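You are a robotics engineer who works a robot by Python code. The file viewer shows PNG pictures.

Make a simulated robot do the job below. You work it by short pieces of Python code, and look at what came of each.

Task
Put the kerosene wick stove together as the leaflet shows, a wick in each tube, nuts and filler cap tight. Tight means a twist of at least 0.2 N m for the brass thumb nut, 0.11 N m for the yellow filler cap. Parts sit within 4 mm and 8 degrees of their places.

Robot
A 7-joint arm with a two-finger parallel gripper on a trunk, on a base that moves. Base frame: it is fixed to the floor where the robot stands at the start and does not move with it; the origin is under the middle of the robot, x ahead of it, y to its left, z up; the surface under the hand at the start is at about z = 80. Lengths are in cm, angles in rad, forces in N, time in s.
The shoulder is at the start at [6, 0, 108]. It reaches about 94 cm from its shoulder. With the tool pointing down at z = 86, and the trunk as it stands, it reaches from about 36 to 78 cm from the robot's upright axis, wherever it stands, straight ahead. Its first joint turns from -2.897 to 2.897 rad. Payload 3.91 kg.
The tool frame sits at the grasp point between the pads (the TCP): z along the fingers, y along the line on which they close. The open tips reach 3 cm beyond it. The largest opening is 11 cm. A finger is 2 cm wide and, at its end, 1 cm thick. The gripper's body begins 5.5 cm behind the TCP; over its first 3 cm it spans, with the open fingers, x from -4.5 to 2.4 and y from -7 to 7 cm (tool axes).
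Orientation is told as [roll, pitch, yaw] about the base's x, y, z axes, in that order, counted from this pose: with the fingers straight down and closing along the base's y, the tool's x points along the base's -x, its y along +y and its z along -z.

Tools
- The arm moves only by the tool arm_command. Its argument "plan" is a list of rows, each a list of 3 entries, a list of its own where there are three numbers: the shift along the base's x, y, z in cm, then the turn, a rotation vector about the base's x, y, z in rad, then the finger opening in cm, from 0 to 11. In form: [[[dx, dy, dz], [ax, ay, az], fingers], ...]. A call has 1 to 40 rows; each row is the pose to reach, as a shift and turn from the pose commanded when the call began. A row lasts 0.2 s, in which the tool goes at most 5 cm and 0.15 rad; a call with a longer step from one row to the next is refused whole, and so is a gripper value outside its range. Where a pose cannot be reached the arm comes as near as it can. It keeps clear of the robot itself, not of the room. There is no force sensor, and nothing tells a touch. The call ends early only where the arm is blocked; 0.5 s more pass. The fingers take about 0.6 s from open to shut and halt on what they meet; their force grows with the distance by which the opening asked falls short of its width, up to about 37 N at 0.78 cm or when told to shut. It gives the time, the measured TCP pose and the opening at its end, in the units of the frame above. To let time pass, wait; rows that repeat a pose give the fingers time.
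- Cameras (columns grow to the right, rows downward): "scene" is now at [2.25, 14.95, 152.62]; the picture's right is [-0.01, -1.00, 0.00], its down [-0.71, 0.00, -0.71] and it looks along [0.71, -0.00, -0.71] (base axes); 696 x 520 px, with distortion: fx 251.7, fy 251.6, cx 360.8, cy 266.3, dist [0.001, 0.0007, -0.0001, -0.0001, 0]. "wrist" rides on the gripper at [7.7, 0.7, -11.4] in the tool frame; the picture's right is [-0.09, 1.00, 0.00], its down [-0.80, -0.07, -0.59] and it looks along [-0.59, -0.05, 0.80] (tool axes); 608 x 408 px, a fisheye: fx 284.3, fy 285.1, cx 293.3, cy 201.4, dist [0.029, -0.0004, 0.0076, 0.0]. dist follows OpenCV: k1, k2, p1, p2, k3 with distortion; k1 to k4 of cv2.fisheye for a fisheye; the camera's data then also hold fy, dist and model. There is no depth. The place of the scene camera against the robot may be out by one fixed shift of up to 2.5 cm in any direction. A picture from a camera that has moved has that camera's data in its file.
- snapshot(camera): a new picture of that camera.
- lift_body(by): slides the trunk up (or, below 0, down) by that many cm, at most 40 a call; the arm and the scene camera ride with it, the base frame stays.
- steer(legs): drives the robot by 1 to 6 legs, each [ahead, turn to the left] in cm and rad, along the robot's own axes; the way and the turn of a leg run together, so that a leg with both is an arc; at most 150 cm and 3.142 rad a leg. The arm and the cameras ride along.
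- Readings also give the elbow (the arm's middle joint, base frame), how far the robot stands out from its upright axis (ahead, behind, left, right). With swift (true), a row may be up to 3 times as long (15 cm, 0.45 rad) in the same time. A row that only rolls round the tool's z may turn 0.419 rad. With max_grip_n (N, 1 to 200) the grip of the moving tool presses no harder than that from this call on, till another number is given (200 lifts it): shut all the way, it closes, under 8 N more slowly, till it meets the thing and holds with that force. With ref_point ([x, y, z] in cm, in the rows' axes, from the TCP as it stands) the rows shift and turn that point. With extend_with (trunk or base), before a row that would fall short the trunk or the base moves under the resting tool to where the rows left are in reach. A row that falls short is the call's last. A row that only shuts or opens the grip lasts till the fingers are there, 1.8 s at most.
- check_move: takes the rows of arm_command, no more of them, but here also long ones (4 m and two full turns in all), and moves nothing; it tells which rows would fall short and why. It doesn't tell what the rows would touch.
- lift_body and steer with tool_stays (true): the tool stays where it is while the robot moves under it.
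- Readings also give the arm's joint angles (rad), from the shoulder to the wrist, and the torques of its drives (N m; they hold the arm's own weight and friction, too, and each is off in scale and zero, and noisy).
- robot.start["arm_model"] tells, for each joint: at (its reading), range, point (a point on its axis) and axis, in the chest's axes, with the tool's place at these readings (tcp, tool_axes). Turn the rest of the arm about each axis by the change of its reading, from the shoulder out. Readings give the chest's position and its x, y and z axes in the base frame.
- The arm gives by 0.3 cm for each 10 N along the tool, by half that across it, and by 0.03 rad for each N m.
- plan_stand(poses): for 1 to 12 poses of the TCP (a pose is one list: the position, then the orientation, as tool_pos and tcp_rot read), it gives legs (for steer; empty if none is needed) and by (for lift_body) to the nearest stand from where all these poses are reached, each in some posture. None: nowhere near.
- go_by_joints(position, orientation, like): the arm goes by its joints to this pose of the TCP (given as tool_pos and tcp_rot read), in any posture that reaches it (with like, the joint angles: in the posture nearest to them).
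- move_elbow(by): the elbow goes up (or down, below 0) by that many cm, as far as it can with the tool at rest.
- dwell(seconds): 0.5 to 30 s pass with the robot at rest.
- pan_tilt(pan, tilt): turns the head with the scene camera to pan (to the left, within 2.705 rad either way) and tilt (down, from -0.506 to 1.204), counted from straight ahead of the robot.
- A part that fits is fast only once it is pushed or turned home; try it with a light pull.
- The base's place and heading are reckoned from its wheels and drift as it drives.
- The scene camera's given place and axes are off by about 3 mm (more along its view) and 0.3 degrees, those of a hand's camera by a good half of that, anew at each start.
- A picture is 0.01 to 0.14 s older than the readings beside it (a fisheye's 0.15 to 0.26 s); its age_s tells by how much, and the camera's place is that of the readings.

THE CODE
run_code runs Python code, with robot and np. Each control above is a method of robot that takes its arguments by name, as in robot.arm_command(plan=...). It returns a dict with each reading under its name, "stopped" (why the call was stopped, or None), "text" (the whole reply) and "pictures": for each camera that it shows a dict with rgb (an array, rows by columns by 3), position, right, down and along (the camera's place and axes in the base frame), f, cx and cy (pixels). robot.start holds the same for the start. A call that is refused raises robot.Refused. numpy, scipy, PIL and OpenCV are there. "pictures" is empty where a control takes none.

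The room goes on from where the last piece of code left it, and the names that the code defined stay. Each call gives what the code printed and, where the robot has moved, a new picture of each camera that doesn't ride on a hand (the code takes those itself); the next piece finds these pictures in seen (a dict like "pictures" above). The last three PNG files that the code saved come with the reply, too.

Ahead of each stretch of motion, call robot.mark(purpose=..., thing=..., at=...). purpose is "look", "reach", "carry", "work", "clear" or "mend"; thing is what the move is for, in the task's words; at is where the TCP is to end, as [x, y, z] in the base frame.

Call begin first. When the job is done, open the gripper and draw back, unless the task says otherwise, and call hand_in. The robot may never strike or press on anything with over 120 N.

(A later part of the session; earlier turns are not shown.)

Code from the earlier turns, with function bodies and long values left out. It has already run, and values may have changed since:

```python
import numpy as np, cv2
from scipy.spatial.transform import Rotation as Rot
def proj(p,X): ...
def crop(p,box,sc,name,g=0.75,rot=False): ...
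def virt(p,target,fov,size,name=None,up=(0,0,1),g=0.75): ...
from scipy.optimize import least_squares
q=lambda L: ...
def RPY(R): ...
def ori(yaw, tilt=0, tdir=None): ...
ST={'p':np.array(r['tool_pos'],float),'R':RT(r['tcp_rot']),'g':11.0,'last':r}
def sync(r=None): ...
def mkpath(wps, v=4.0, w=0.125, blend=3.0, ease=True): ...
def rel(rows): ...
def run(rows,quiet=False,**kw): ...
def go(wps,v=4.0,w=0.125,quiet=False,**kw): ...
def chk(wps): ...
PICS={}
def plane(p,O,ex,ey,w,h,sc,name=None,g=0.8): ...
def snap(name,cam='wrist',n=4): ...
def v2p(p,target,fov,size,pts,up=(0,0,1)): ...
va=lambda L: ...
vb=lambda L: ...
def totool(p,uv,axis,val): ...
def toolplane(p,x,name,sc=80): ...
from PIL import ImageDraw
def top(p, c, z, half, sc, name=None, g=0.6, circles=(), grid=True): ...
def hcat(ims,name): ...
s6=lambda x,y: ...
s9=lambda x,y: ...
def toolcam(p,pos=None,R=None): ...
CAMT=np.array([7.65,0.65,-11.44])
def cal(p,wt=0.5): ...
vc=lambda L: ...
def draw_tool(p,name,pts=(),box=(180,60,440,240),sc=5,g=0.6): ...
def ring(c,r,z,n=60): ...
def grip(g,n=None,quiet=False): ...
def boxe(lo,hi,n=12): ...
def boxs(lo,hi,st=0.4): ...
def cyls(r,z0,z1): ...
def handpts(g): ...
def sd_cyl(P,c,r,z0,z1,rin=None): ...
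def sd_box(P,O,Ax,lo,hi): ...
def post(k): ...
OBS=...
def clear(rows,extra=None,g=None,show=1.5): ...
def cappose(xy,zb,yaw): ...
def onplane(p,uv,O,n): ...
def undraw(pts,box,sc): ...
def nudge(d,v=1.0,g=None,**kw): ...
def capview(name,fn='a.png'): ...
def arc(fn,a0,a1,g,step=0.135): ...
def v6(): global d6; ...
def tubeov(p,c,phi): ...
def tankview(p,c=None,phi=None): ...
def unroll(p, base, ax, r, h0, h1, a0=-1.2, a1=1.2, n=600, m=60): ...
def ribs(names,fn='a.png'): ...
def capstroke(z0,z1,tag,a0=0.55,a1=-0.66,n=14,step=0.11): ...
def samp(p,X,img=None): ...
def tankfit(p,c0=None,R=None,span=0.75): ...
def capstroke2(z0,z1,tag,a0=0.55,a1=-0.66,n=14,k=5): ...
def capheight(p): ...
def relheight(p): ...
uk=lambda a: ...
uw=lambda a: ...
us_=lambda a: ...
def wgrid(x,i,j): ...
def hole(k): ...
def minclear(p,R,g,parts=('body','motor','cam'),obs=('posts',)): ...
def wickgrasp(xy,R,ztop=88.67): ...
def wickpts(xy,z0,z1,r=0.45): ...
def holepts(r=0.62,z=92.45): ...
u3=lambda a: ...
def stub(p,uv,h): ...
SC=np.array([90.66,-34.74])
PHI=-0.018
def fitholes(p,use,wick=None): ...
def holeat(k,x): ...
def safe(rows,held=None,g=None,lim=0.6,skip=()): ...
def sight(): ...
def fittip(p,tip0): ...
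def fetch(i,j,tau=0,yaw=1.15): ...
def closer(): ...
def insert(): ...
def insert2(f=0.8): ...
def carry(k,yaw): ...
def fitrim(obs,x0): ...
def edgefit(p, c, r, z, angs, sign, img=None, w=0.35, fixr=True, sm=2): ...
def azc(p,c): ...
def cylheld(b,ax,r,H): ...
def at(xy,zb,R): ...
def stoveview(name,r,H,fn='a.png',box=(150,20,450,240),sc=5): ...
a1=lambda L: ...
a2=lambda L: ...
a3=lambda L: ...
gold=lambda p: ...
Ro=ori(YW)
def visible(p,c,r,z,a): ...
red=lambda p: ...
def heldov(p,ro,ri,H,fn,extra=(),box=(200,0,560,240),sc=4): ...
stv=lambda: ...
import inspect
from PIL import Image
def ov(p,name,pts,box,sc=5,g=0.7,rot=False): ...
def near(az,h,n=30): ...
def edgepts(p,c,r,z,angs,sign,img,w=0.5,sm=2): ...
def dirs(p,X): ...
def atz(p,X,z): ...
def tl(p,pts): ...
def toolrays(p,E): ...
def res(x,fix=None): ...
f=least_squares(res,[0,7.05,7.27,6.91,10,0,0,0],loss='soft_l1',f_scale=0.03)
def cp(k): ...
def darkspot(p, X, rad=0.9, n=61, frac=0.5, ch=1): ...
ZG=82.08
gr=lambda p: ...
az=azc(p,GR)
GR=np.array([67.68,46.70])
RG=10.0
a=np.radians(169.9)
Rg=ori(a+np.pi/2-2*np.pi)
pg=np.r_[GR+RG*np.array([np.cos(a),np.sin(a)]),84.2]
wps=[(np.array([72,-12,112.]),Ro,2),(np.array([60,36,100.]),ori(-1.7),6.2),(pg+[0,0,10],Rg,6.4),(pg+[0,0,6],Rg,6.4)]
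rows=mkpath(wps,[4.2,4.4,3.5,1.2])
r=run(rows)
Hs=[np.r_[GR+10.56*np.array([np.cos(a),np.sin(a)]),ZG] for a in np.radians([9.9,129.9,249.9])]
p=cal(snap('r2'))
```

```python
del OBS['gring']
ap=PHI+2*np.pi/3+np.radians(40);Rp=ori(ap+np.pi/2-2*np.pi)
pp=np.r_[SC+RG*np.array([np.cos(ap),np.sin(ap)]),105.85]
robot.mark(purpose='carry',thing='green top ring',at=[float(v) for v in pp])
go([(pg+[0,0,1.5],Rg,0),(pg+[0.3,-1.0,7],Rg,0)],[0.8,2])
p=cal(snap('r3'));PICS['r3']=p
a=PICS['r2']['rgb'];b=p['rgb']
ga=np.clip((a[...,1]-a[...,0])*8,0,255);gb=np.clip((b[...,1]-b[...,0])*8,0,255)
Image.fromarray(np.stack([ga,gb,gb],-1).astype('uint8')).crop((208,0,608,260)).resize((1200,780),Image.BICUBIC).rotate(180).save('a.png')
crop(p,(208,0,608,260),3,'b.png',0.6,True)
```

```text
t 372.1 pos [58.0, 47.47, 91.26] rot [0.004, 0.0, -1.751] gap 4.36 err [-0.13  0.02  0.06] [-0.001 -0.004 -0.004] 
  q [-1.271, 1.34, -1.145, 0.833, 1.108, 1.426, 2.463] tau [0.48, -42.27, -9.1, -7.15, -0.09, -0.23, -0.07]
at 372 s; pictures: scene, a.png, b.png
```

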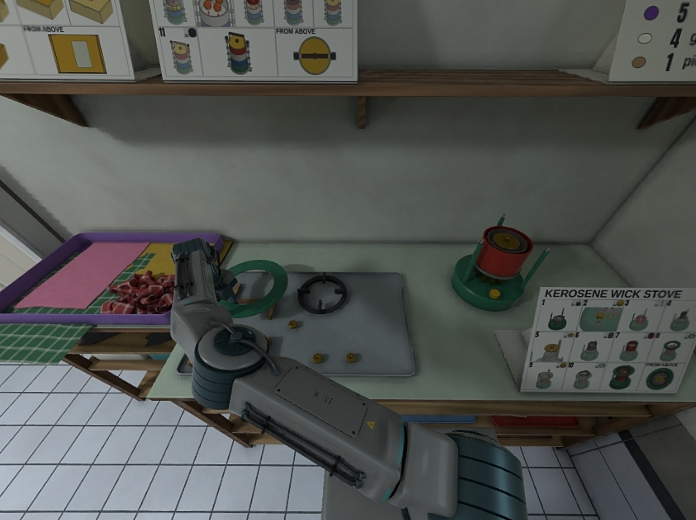

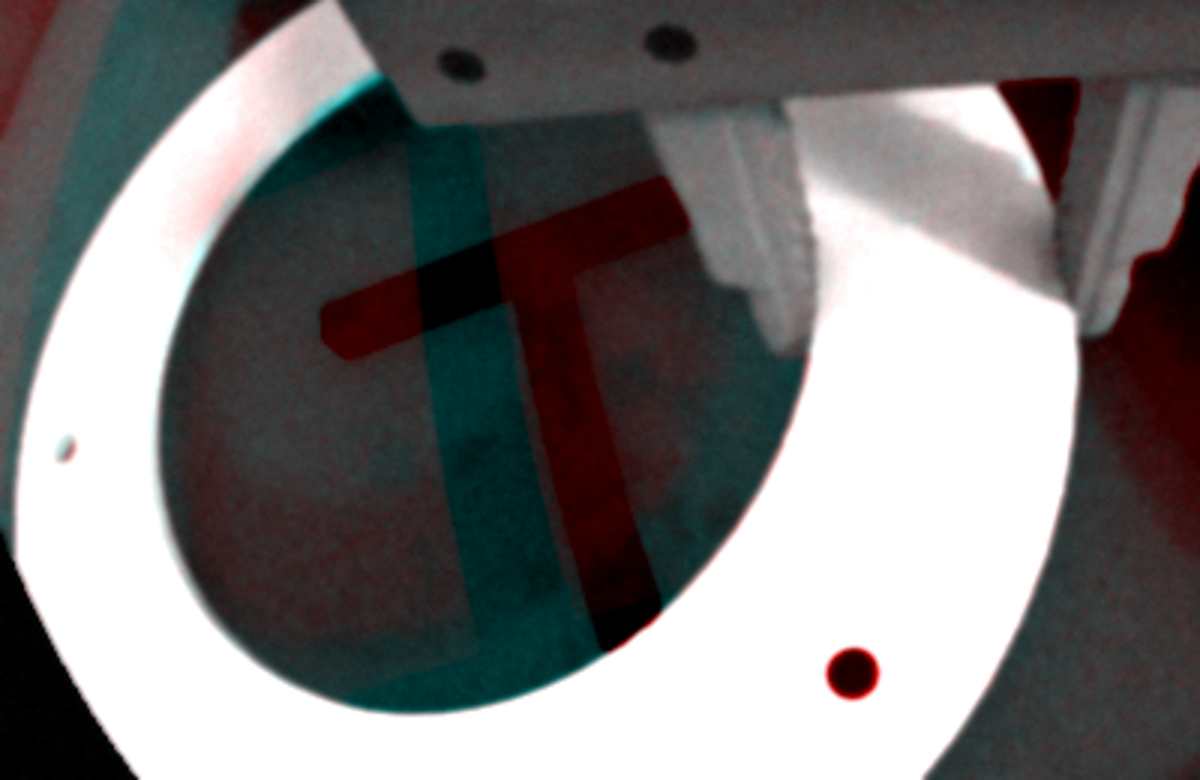

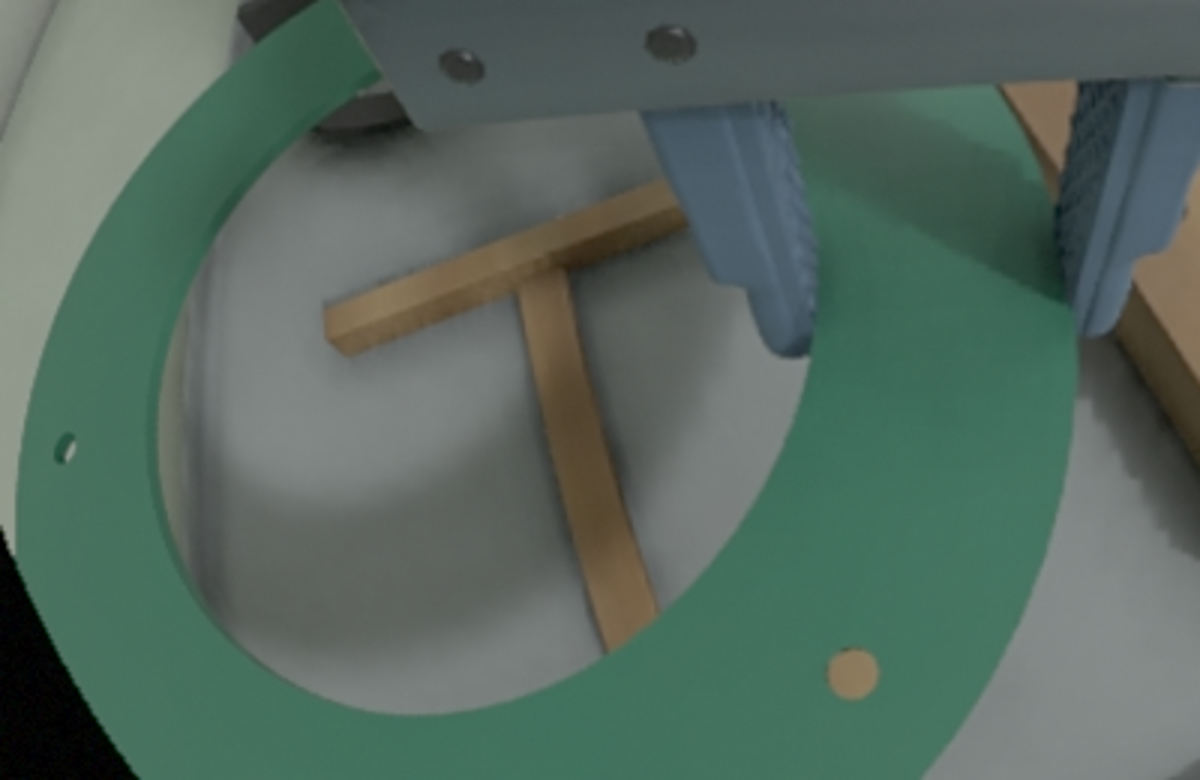

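```python
p=PICS['r3']
def totool(p,X): return (np.array(X)-p['T'])@p['R']
def fromtool(p,X): return p['T']+np.array(X)@p['R'].T
c0=fromtool(p,[0,10,2.1]);zt=c0[2];az=azc(p,c0);G_=gr(p)
def onT(p,E,x):  # rays of world points E onto the plane in the tool frame
    c=np.array(x[:3]);n=np.array([x[3],x[4],1.]);n/=np.linalg.norm(n);d=toolrays(p,E);s=((c-CAMT)@n)/(d@n);return CAMT+d*s[:,None]
Ein=edgepts(p,c0,7.75,zt,visible(p,c0,7.75,zt,near(az,1.1,40)),+1,G_,0.4)
Eout=edgepts(p,c0,12.3,zt,visible(p,c0,12.3,zt,np.r_[near(az+0.25,0.3,20),near(az+np.pi+0.35,0.6,30)]),-1,G_,0.6)
yawc=np.arctan2(*(p['T'][:2]-c0[:2])[::-1])
hA=np.r_[c0[:2]+10.56*np.array([np.cos(yawc-0.698),np.sin(yawc-0.698)]),zt]
hC=np.r_[c0[:2]+10.56*np.array([np.cos(yawc-0.698-2.094),np.sin(yawc-0.698-2.094)]),zt]
p2=PICS['r2']
q=dict(p);q['rgb']=p2['rgb']
XA,ra=darkspot(q,hA,0.8);print('A',totool(p,XA),ra)
top(q,hC,zt,1.5,200,'a.png',0.6,circles=[(*hC[:2],0.37)]);top(p,hC,zt,1.5,200,'b.png',0.6,circles=[(*hC[:2],0.37)]);top(q,hA,zt,1.5,200,'c.png',0.6,circles=[(*XA[:2],0.37)])
def res(x):
    c=x[:3]
    return np.r_[np.linalg.norm(onT(p,Ein,x)-c,axis=1)-x[5],np.linalg.norm(onT(p,Eout,x)-c,axis=1)-x[6],(np.linalg.norm(onT(p,XA[None],x)-c,axis=1)-10.57)*3,x[3]*10,x[4]*10,(x[2]-2.1)*0.5]
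f=least_squares(res,[0,10,2.1,0,0,7.75,12.3],loss='soft_l1',f_scale=0.03);print(f.x.round(3),np.median(abs(f.fun)),len(Ein),len(Eout))
print(onT(p,XA[None],f.x))
```

```text
Traceback (most recent call last):
  File "code121", line 7, in <module>
    Ein=edgepts(p,c0,7.75,zt,visible(p,c0,7.75,zt,near(az,1.1,40)),+1,G_,0.4)
  File "code103", line 8, in edgepts
    v,m=samp(p,X,img);g=gf(v,sm,axis=1,order=1)*sign;i=g[:,2:-2].argmax(1)+2
        ~~~~^^^^^^^^^
  File "code39", line 5, in samp
    return cv2.remap(img.astype(np.float32),m[...,0],m[...,1],cv2.INTER_LINEAR),m
           ~~~~~~~~~^^^^^^^^^^^^^^^^^^^^^^^^^^^^^^^^^^^^^^^^^^^^^^^^^^^^^^^^^^^
cv2.error: OpenCV(4.12.0) /io/opencv/modules/imgproc/src/imgwarp.cpp:1703: error: (-215:Assertion failed) !_map1.empty() in function 'remap'
at 372 s; pictures: none, as the robot has not moved
```

```python
def inpic(p,c,r,z,a,vmax=205):
    X=np.c_[c[0]+r*np.cos(a),c[1]+r*np.sin(a),np.full(len(a),z)];uv=proj(p,X)
    img=p['rgb'];m=cv2.dilate((((img[...,2]-img[...,1])>0.08*img[...,2])|(img.sum(2)<25)).astype(np.uint8),np.ones((11,11)))
    ok=(uv[:,0]>8)&(uv[:,0]<600)&(uv[:,1]>8)&(uv[:,1]<vmax)
    ok[ok]=m[uv[ok,1].astype(int),uv[ok,0].astype(int)]==0;return a[ok]
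Ein=edgepts(p,c0,7.75,zt,inpic(p,c0,7.75,zt,near(az,1.1,40)),+1,G_,0.4)
Eout=edgepts(p,c0,12.3,zt,inpic(p,c0,12.3,zt,np.r_[near(az+0.25,0.3,20),near(az+np.pi+0.1,0.6,30)],250),-1,G_,0.6)
yawc=np.arctan2(*(p['T'][:2]-c0[:2])[::-1])
hA=np.r_[c0[:2]+10.56*np.array([np.cos(yawc-0.698),np.sin(yawc-0.698)]),zt]
hC=np.r_[c0[:2]+10.56*np.array([np.cos(yawc-0.698-2.094),np.sin(yawc-0.698-2.094)]),zt]
p2=PICS['r2']
q=dict(p);q['rgb']=p2['rgb']
XA,ra=darkspot(q,hA,0.8);print('A',totool(p,XA),ra)
a_=hcat([top(q,hC,zt,1.5,140,None,0.6,circles=[(*hC[:2],0.37)]),top(p,hC,zt,1.5,140,None,0.6,circles=[(*hC[:2],0.37)]),top(q,hA,zt,1.5,140,None,0.6,circles=[(*XA[:2],0.37)])],'a.png') if 'name' in inspect.signature(hcat).parameters or len(inspect.signature(hcat).parameters)>1 else None
def res(x):
    c=x[:3]
    return np.r_[np.linalg.norm(onT(p,Ein,x)-c,axis=1)-x[5],np.linalg.norm(onT(p,Eout,x)-c,axis=1)-x[6],(np.linalg.norm(onT(p,XA[None],x)-c,axis=1)-10.57)*3,x[3]*10,x[4]*10,(x[2]-2.1)*0.5]
f=least_squares(res,[0,10,2.1,0,0,7.75,12.3],loss='soft_l1',f_scale=0.03);print(f.x.round(3),np.median(abs(f.fun)),len(Ein),len(Eout))
print(onT(p,XA[None],f.x),totool(p,hA),totool(p,hC))
```

```text
A [6.773 1.898 2.068] 0.36812184404422427
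[-0.006 10.     2.001 -0.001 -0.001  7.773 12.342] 0.007504784115537788 28 39
[[6.777 1.892 2.001]] [6.788 1.91  2.068] [ 3.616 19.922  2.133]
at 372 s; pictures: a.png
```

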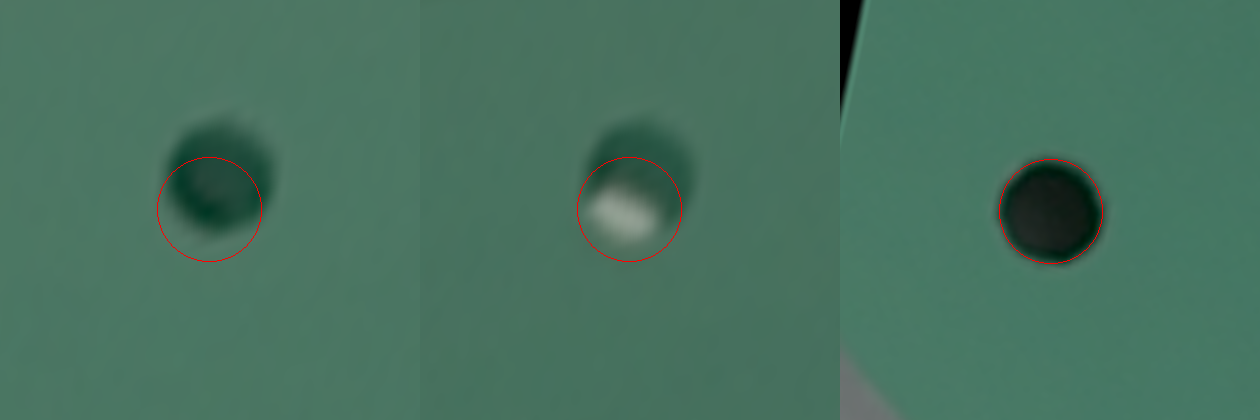

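```python
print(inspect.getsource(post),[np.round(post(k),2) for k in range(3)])
for k,p in PICS.items():
    if p['rgb'].shape[1]!=608: continue
    o=[]
    for j in range(3):
        X=np.r_[post(j)[:2],104.5];uv=proj(p,X[None])[0];d=np.linalg.norm(X-p['position'])
        if 8<uv[0]<600 and 5<uv[1]<222 and d<32 and np.dot(X-p['position'],p['along'])>0: o.append((j,int(d)))
    if o: print(k,o,np.round(p['position'],0),end=' | ')
```

```text
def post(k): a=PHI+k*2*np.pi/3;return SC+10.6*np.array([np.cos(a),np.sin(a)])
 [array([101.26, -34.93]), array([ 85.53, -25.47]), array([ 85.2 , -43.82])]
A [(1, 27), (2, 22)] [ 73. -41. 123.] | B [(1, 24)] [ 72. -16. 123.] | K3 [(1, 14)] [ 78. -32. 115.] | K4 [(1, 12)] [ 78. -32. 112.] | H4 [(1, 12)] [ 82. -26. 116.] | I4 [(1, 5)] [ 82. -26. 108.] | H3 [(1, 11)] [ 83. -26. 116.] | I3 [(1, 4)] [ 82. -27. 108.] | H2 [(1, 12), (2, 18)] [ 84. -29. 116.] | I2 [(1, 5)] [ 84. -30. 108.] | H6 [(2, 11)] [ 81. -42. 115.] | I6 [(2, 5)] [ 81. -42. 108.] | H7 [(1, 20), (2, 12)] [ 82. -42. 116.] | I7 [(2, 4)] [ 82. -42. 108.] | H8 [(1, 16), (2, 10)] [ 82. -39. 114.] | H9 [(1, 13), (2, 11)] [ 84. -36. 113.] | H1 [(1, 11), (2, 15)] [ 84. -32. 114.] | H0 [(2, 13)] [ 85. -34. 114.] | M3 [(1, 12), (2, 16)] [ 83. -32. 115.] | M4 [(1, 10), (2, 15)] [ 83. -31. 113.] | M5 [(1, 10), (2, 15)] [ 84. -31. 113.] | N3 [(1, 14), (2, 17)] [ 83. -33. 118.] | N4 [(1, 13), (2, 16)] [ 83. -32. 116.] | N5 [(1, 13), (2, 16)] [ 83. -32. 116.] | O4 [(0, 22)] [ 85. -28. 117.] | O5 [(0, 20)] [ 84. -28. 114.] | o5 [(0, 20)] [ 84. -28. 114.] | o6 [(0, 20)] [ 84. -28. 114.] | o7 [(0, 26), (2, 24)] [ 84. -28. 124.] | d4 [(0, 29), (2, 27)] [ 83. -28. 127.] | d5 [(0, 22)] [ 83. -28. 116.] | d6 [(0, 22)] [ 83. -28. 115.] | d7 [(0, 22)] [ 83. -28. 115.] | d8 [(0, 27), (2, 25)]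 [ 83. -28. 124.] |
at 372 s; pictures: none, as the robot has not moved
```

```python
PIN=[np.array(post(k)[:2]) for k in range(3)]
def pinview(p,c,zs=103.3,zt=104.9,rp=0.27,half=1.6,n=330,extra=()):
    X=np.r_[c[:2],(zs+zt)/2];d=np.linalg.norm(X-p['position']);fov=2*np.degrees(np.arctan(half/d))
    up=(0,0,1)
    im=virt(p,X,fov,(n,n),None,up,0.6);I=Image.fromarray(im);D=ImageDraw.Draw(I)
    o=p['position'];a=(X-o)/d;r=np.cross(a,up);r/=np.linalg.norm(r);dn=np.cross(a,r);f=n/2/np.tan(np.radians(fov)/2)
    for P_,col in [(ring(c,0.65,zs,20),'red'),(ring(c,rp,zs,10),'yellow'),(ring(c,rp,zt,10),'cyan')]+list(extra):
        Q=P_-o
        for u,v in zip(Q@r/(Q@a)*f+n/2,Q@dn/(Q@a)*f+n/2): D.ellipse([u-1,v-1,u+1,v+1],fill=col)
    return np.array(I)
def grid(ims,nc,name):
    while len(ims)%nc: ims=ims+[ims[0]*0]
    Image.fromarray(np.vstack([np.hstack(ims[i:i+nc]) for i in range(0,len(ims),nc)])).save(name)
ims=[pinview(cp(k),PIN[0]) for k in ('O5','d5','d7','d8')]+[pinview(cp(k),PIN[1]) for k in ('H4','H9','M5','N5')]+[pinview(cp(k),PIN[2]) for k in ('H6','H9','M5','N5')]
grid(ims,4,'a.png')
```

```text
at 372 s; pictures: a.png
```

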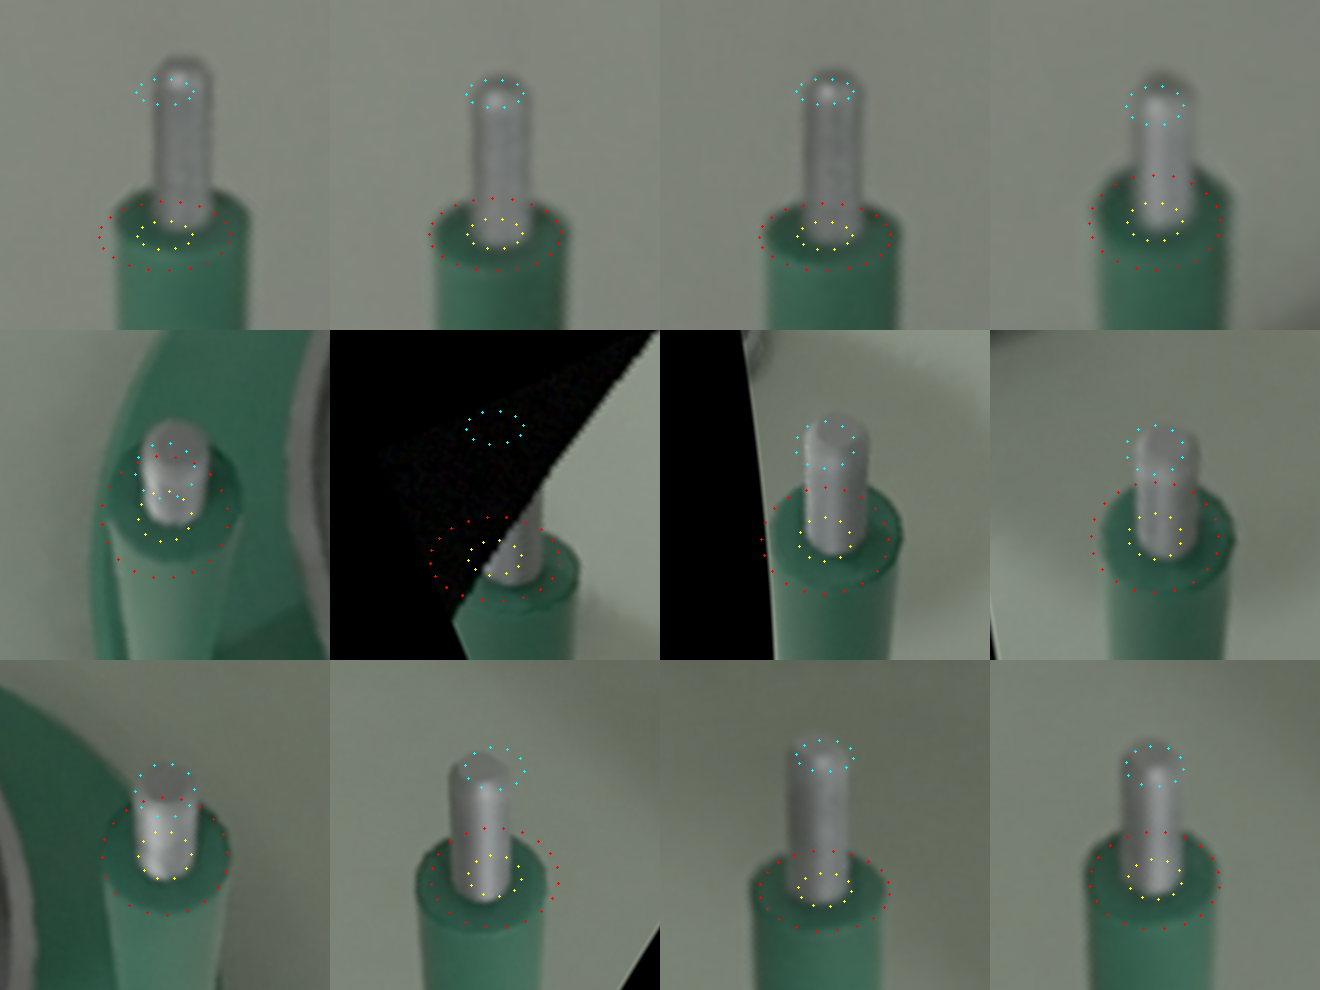

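```python
SP=np.array([90.71,-34.78]);PHI2=-0.0218
PIN=[SP+10.55*np.array([np.cos(PHI2+k*2*np.pi/3),np.sin(PHI2+k*2*np.pi/3)]) for k in range(3)]
RC_=np.array([-0.006,10.0,2.3]);dA=np.arctan2(6.777+0.006,10-1.892)
def ringpose(c,phi,zb):
    ap=phi+2*np.pi/3+dA;R=ori(ap+np.pi/2-2*np.pi);return np.r_[c,zb]-R@RC_,R
pe,Rp=ringpose(SP+[0,0.06],PHI2,108.5)
print(pe,(pe+Rp@np.array([6.777,1.892,2.3])),PIN[1])
held=np.concatenate([cylheld(RC_,np.array([0,0,-1.]),r_,0.3) for r_ in (7.75,10,12.3)])
wps=[(np.array([60,38,100.]),Rg,0),(np.array([68,8,111.5]),ori(-1.85),0),(np.array([78,-22,112.5]),Rp,0),(pe+[0,0,1.5],Rp,0),(pe,Rp,0)]
rows=mkpath(wps,[3,3.5,3.5,2.2,0.6]);clear(rows,extra=held,g=4.4,show=6)
print(robot.check_move(plan=rel(rows))['text'])
r=run(rows)
p=cal(snap('r4'));PICS['r4']=p
crop(p,(208,0,608,260),3,'b.png',0.6,True)
hole_t=[np.array([RC_[0]+10.55*np.sin(dA+k),RC_[1]-10.55*np.cos(dA+k),2.0]) for k in (2*np.pi/3,0,-2*np.pi/3)]
grid([pinview(p,PIN[0],zt=104.95,rp=0.3,half=2.5,n=500),pinview(p,PIN[1],zt=104.95,rp=0.3,half=1.2,n=500)],2,'a.png')
```

```text
[ 81.397 -31.076 110.8  ] [ 85.625 -25.452 108.5  ] [ 85.635 -25.531]
32 rows {('held', 'posts'): (3.52, 31), ('finger', 'posts'): (5.1, 25), ('finger', 'drum'): (5.45, 31), ('finger', 'osleeve'): (5.78, 31)}
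every row is in reach
t 378.8 pos [81.37, -31.26, 110.7] rot [0.003, -0.002, -1.944] gap 4.36 err [-0.03 -0.18 -0.1 ] [-0.003 -0.002 -0.001] 
  q [-0.169, 0.852, -1.223, 1.337, 0.791, 1.471, 1.136] tau [-0.17, -30.98, -9.59, -9.88, 0.21, -0.25, -0.06]
at 379 s; pictures: scene, b.png, a.png
```

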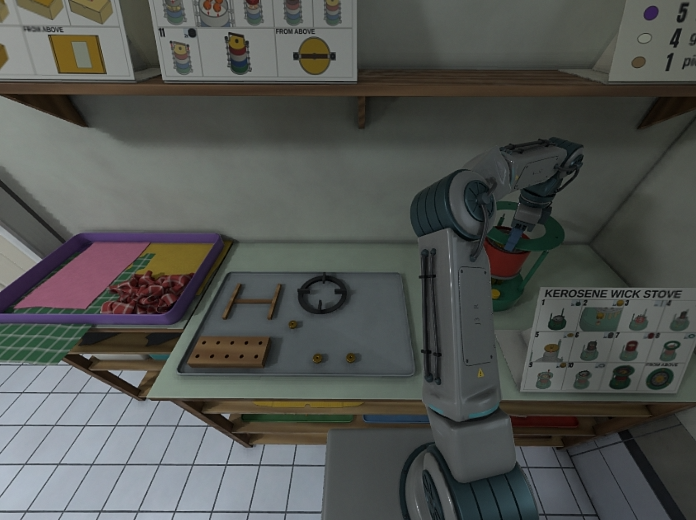

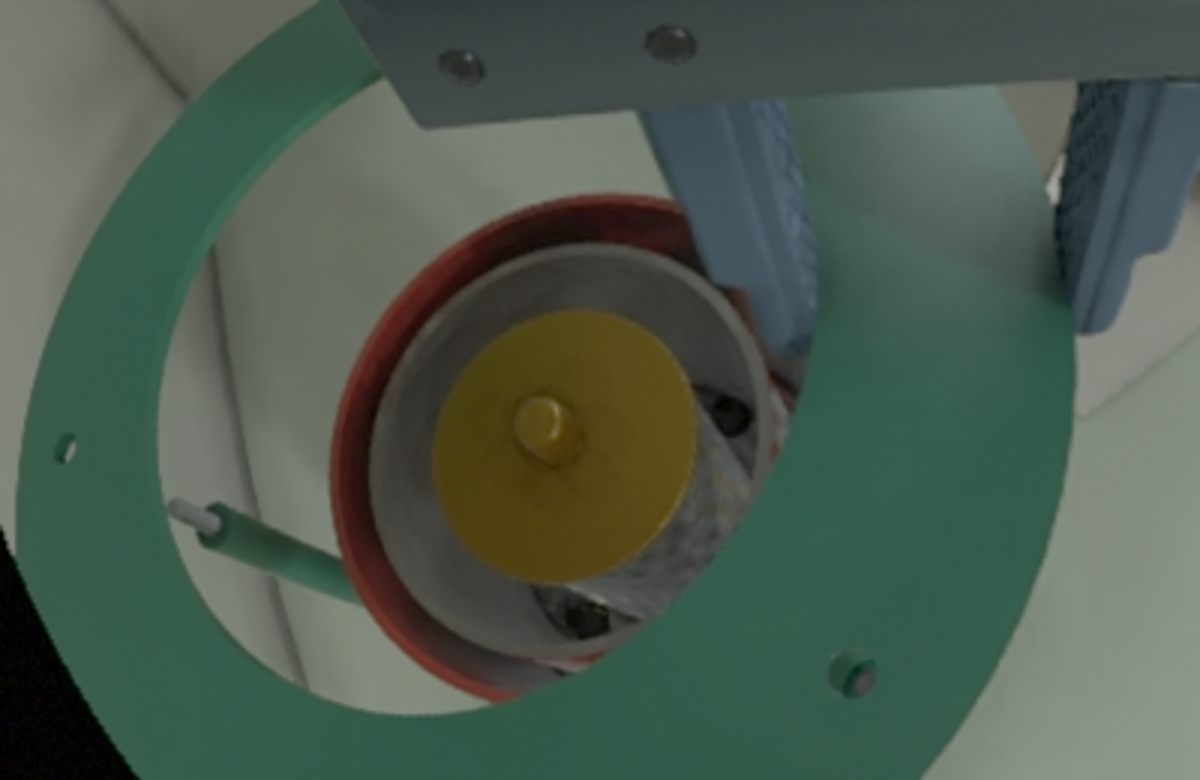

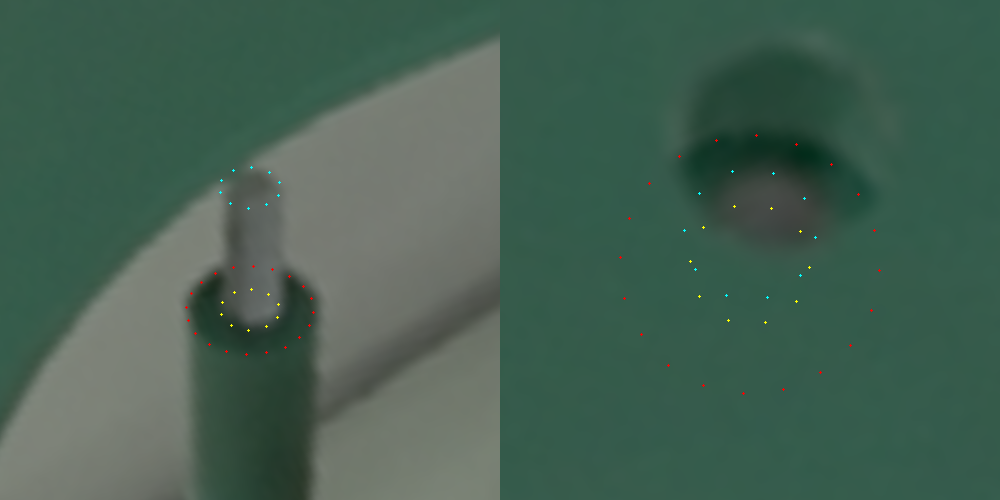

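```python
p=PICS['r4']
def rightof(p,c): d=np.r_[c[:2],0]-np.r_[p['position'][:2],0];d/=np.linalg.norm(d);return np.cross(d,[0,0,1])[:2],d[:2]
r0,d0=rightof(p,PIN[0]);r1,d1=rightof(p,PIN[1])
P0=PIN[0]+0.04*r0;P1=PIN[1]+0.10*r1
# hole C as seen: its lateral place in the same picture
hC=fromtool(p,hole_t[0]);hA=fromtool(p,hole_t[1])
print('T',p['T'],'cmd',ST['p'],Rot.from_matrix(p['R']@ST['R'].T).as_rotvec())
print('C',hC,'pin-hole',P0-hC[:2],'lateral',(P0-hC[:2])@r0,r0)
print('A',hA,'pin-hole',P1-hA[:2])
ims=[virt(p,hC,6,(400,400),None,(0,0,1),0.6),virt(p,np.r_[P0,104.1],6,(400,400),None,(0,0,1),0.6),top(p,P1,104.95,1.0,200,None,0.5,circles=[(*P1,0.3)])]
for im in ims[:2]: im[:,200]=(255,0,0)
grid(ims,3,'a.png')
```

```text
T [ 81.286 -31.208 110.736] cmd [ 81.397 -31.076 110.8  ] [-0.002 -0.003 -0.   ]
C [101.151 -35.096 108.812] pin-hole [0.085 0.052] lateral -0.08996228486461544 [-0.542 -0.84 ]
A [ 85.533 -25.609 108.739] pin-hole [0.024 0.015]
at 379 s; pictures: a.png
```

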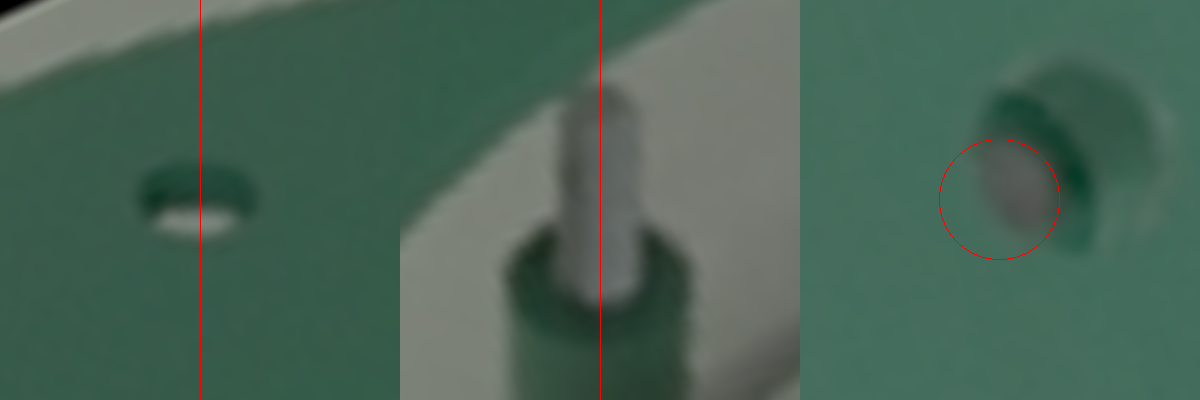

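```python
def aboutA(dxy,dyaw,dz):
    A_=ST['p']+ST['R']@hole_t[1];R=Rot.from_rotvec([0,0,dyaw]).as_matrix()@ST['R']
    return A_+np.r_[dxy,dz]-R@hole_t[1],R
pn,Rn=aboutA([0.02,0.01],0.003,-3.15)
go([(pn+[0,0,1],Rn,0),(pn,Rn,0)],[0.7,0.35])
p=cal(snap('r5',n=6));PICS['r5']=p
hA=fromtool(p,hole_t[1]);print(p['T'],ST['p'],hA,Rot.from_matrix(p['R']@ST['R'].T).as_rotvec())
hC=fromtool(p,hole_t[0])
ims=[top(p,hA,104.95,0.8,250,None,0.5,circles=[(*hA[:2],0.3)]),virt(p,hC,6,(400,400),None,(0,0,1),0.6),virt(p,np.r_[hC[:2],99],6,(400,400),None,(0,0,1),0.6)]
for im in ims[1:]: im[:,200]=(255,0,0)
grid(ims,3,'a.png')
```

```text
t 380.8 pos [81.32, -31.27, 107.51] rot [0.003, -0.002, -1.944] gap 4.36 err [-0.11 -0.19 -0.14] [-0.003 -0.002 -0.004] 
  q [-0.18, 0.888, -1.216, 1.391, 0.829, 1.414, 1.107] tau [0.1, -31.9, -9.97, -10.37, 0.27, -0.24, -0.1]
[ 81.279 -31.118 107.461] [ 81.434 -31.079 107.65 ] [ 85.527 -25.522 105.454] [-0.003 -0.003 -0.004]
at 381 s; pictures: scene, a.png
```

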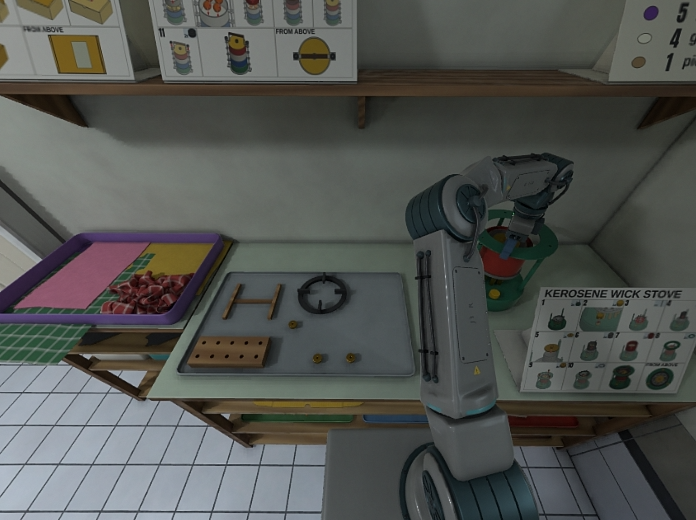

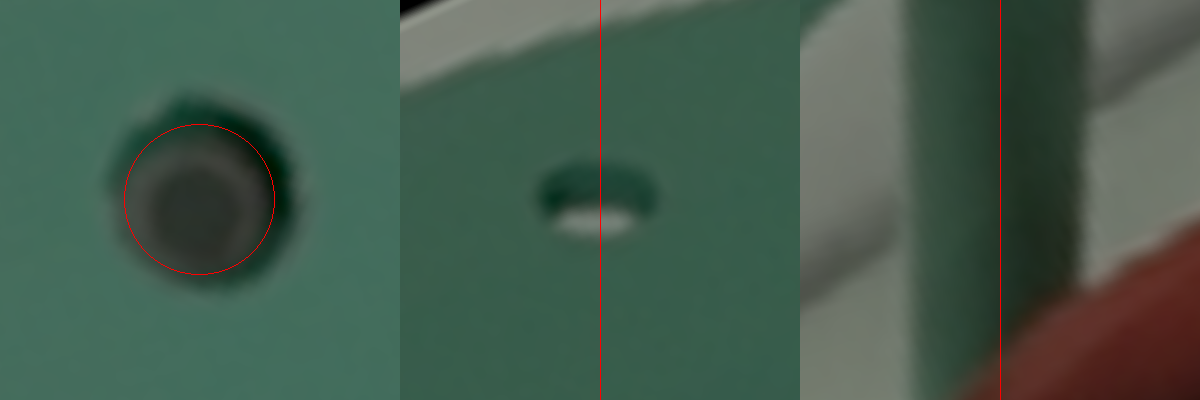

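```python
pn,Rn=aboutA([-0.03,0.02],0.0,-1.0)
go([(pn,Rn,0)],0.25)
p=cal(snap('r6',n=4));PICS['r6']=p
hA=fromtool(p,hole_t[1]);print(p['T'],ST['p'],hA,Rot.from_matrix(p['R']@ST['R'].T).as_rotvec())
hC=fromtool(p,hole_t[0])
ims=[top(p,hA,104.95,0.8,250,None,0.5,circles=[(*hA[:2],0.3)]),virt(p,hC,6,(400,400),None,(0,0,1),0.6),virt(p,np.r_[hC[:2],99],6,(400,400),None,(0,0,1),0.6)]
for im in ims[1:]: im[:,200]=(255,0,0)
grid(ims,3,'a.png')
def diffg(k1,k2,name):
    a=PICS[k1]['rgb'];b=PICS[k2]['rgb'];ga=np.clip((a[...,1]-a[...,0])*6,0,255);gb=np.clip((b[...,1]-b[...,0])*6,0,255)
    Image.fromarray(np.stack([ga,gb,gb],-1).astype('uint8')).crop((208,0,608,260)).resize((1200,780),Image.BICUBIC).rotate(180).save(name)
diffg('r5','r6','b.png')
```

```text
t 382.3 pos [81.44, -31.15, 106.56] rot [0.003, 0.0, -1.944] gap 4.36 err [ 0.04 -0.09 -0.09] [-0.001 -0.003 -0.004] 
  q [-0.182, 0.895, -1.208, 1.407, 0.836, 1.395, 1.101] tau [0.46, -31.88, -9.88, -10.64, 0.25, -0.15, -0.03]
[ 81.335 -31.091 106.533] [ 81.404 -31.059 106.65 ] [ 85.58  -25.49  104.536] [-0.002 -0.003 -0.003]
at 382 s; pictures: scene, a.png, b.png
```

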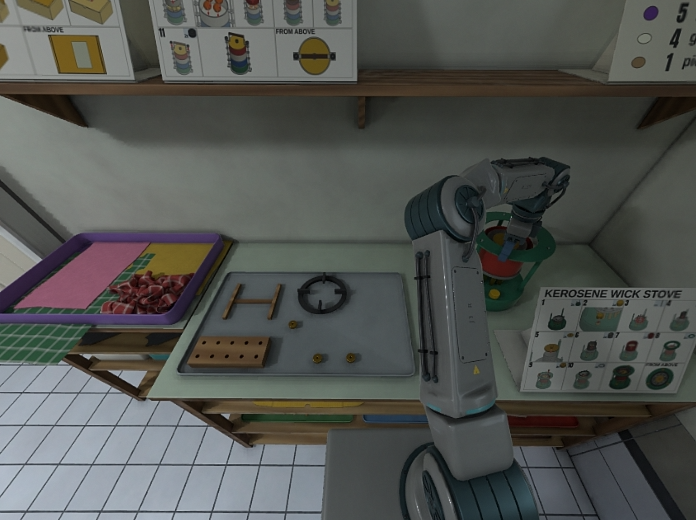

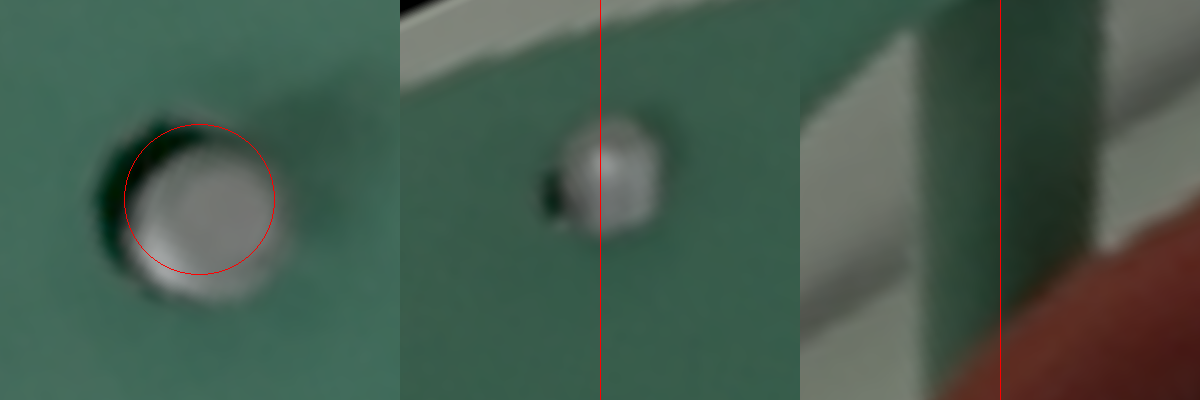

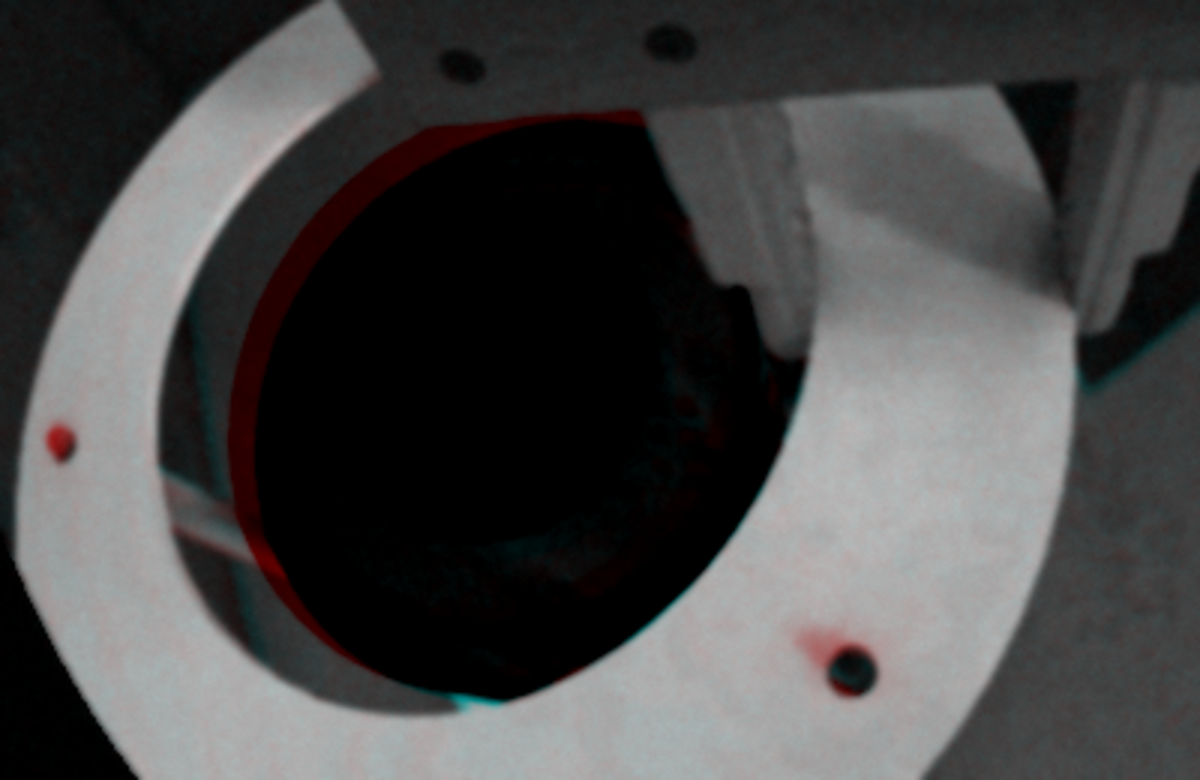

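```python
pn,Rn=aboutA([-0.03,-0.05],0.0,-0.88)
go([(pn,Rn,0)],0.25)
p=cal(snap('r7',n=4));PICS['r7']=p
hA=fromtool(p,hole_t[1]);print(p['T'],ST['p'],hA,Rot.from_matrix(p['R']@ST['R'].T).as_rotvec())
hC=fromtool(p,hole_t[0])
ims=[top(p,hA,104.95,0.8,250,None,0.5,circles=[(*hA[:2],0.3)]),virt(p,hC,8,(400,400),None,(0,0,1),0.6),virt(p,fromtool(p,[0,2.5,3]),20,(400,400),None,(0,0,1),0.6)]
grid(ims,3,'a.png');diffg('r6','r7','b.png')
```

```text
t 383.8 pos [81.43, -31.22, 105.84] rot [0.003, -0.002, -1.944] gap 4.36 err [ 0.06 -0.11  0.07] [-0.003 -0.002 -0.004] 
  q [-0.182, 0.902, -1.199, 1.421, 0.84, 1.377, 1.096] tau [0.02, -31.47, -10.26, -9.73, 0.25, -0.25, -0.04]
[ 81.298 -31.08  105.82 ] [ 81.374 -31.109 105.77 ] [ 85.542 -25.478 103.823] [-0.002 -0.003 -0.003]
at 384 s; pictures: scene, a.png, b.png
```

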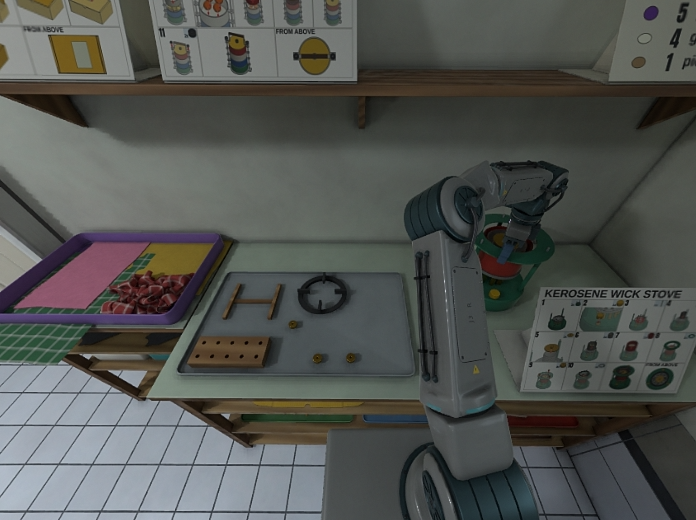

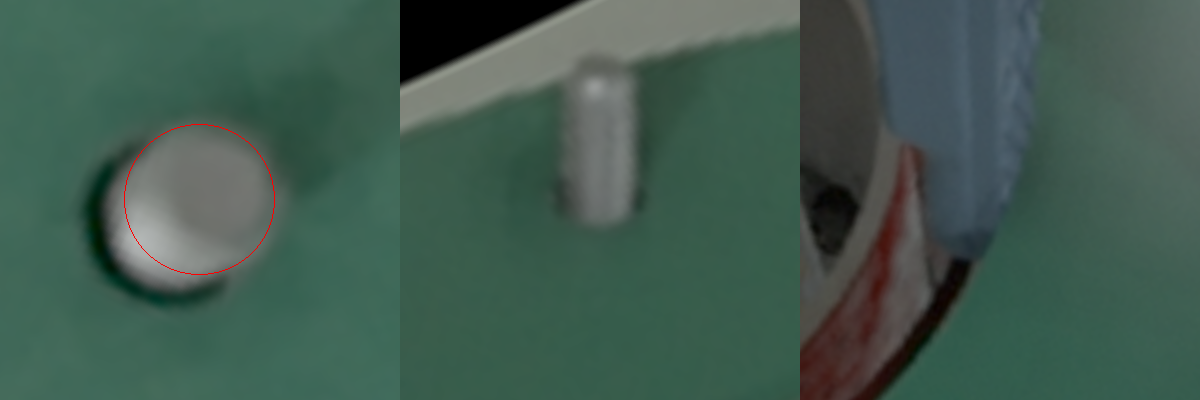

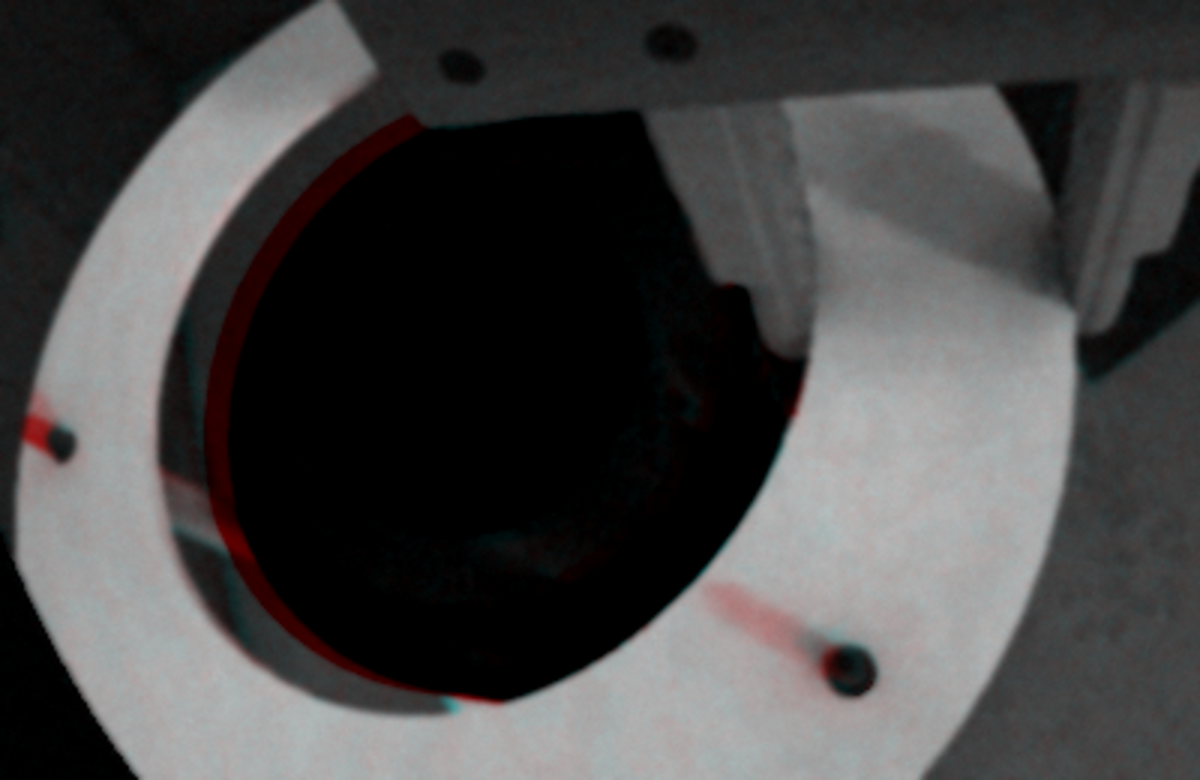

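```python
p0=ST['p'].copy()
robot.mark(purpose='clear',thing='green top ring',at=[float(p0[0]),float(p0[1]),113.0])
run([(p0+[0,0,-0.06],ST['R'],0.0),(p0+[0,0,-0.06],ST['R'],5.5)])
go([(p0+[0,0,1.5],None,5.5),(p0+[0,0,7.2],None,5.5)],[1.0,2.5])
p=cal(snap('r8',n=4));PICS['r8']=p
ZR=103.62
draw_tool(p,'b.png',[(ring(SP,12.33,ZR),'red'),(ring(SP,7.77,ZR),'red'),(ring(SP,7.3,102.35),'cyan'),(ring(SP,5.8,102.1),'cyan'),(ring(SP,3.88,101.65),'blue')]+[(ring(PIN[k],0.3,104.95,10),'yellow') for k in range(3)],box=(208,0,608,260),sc=3)
```

```text
t 384.5 pos [81.44, -31.11, 105.69] rot [0.002, 0.0, -1.944] gap 5.47 err [ 0.07 -0.   -0.02] [-0.001 -0.002 -0.004] 
  q [-0.18, 0.904, -1.197, 1.421, 0.841, 1.377, 1.094] tau [-0.06, -30.89, -9.41, -8.57, 0.15, -0.08, -0.07]
t 386.2 pos [81.47, -31.06, 112.93] rot [0.003, 0.0, -1.944] gap 5.47 err [ 0.1   0.05 -0.04] [-0.001 -0.003 -0.004] 
  q [-0.164, 0.841, -1.244, 1.293, 0.785, 1.522, 1.148] tau [0.15, -29.73, -8.39, -8.54, 0.04, -0.05, -0.05]
at 386 s; pictures: scene, b.png
```

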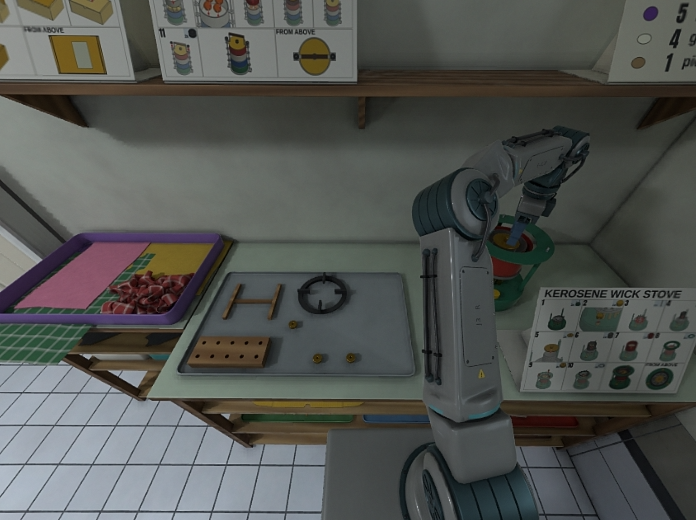

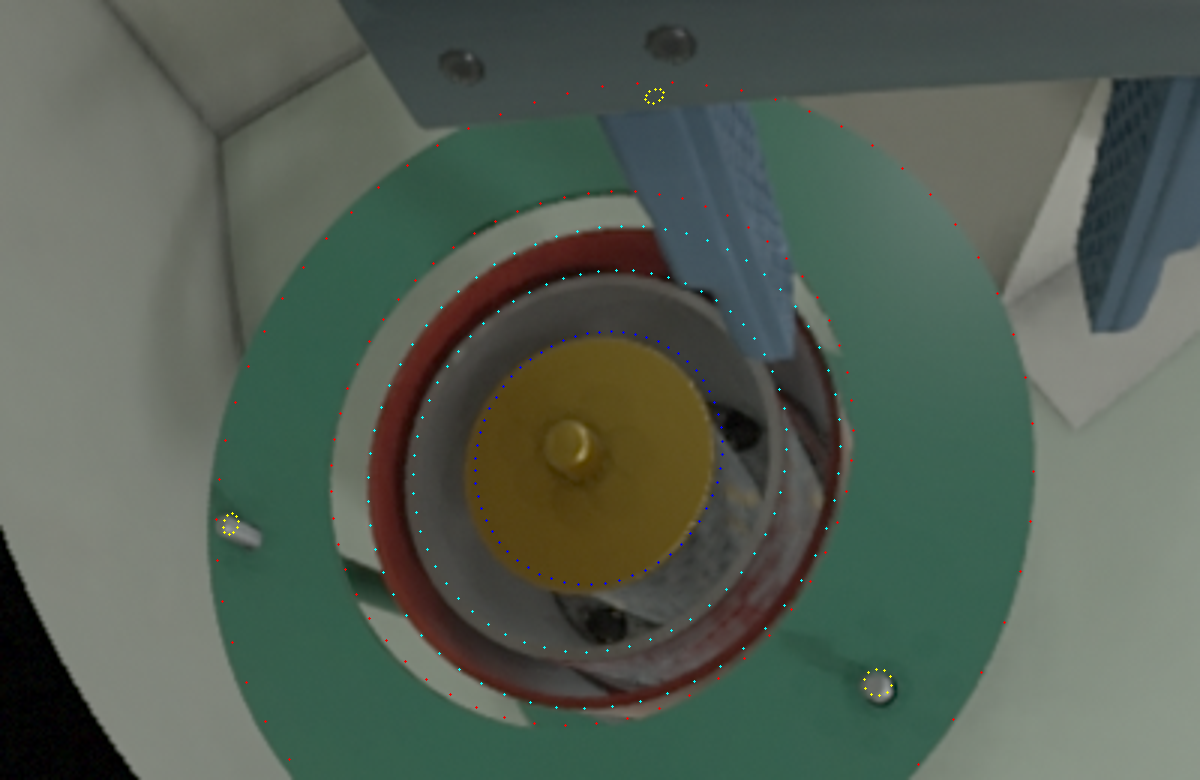

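```python
OBS['gring']=lambda P: sd_cyl(P,SP,12.33,103.3,103.62,7.77)
Aall=np.linspace(0,2*np.pi,90,endpoint=False)
for k in ['O4','o7','d4','d8','r4','r8']:
    p=cp(k);gd=(p['rgb'][...,0]+p['rgb'][...,1])/2-p['rgb'][...,2]
    a=inpic(p,SP,3.88,101.65,Aall)
    x,e=edgefit(p,SP,3.88,101.65,a,-1,gd,0.6,False)
    s=f'{k} cam {np.round(p["position"]-np.r_[SP,0],1)} spreader {np.round(x[:2]-SP,2)} r {x[2]:.2f} e {e:.3f}'
    if k in('d8','r4','r8'):
        az=azc(p,SP);a=inpic(p,SP,7.3,102.35,near(az+np.pi,1.7,50));x,e=edgefit(p,SP,7.3,102.35,a,-1,red(p),0.4,False);s+=f' drum {np.round(x[:2]-SP,2)} r {x[2]:.2f}'
    print(s)
ims=[]
for k,c in (('d1',(53,8.7)),('d3',(53,8.7)),('M1',(53,8.7)),('M1',(60.5,29)),('K0',(51.3,18.3)),('K1',(51.3,18.3))):
    p=cp(k);ims.append(virt(p,[*c,81.3],14,(400,400),None,(0,0,1),0.6))
grid(ims,3,'a.png')
```

```text
O4 cam [ -6.2   6.7 117. ] spreader [-0.05  0.12] r 3.84 e 0.014
o7 cam [ -6.4   6.6 123.7] spreader [0.24 0.08] r 3.90 e 0.010
d4 cam [ -7.8   6.6 126.7] spreader [0.14 0.11] r 3.88 e 0.012
d8 cam [ -8.    6.5 124. ] spreader [0.22 0.08] r 3.90 e 0.010 drum [-0.11  0.01] r 7.27
r4 cam [ -6.1  10.5 122.2] spreader [0.13 0.13] r 3.89 e 0.013 drum [-0.18  0.04] r 7.23
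r8 cam [ -6.   10.7 124.4] spreader [0.32 0.14] r 3.92 e 0.014 drum [0.04 0.05] r 7.25
at 386 s; pictures: a.png
```

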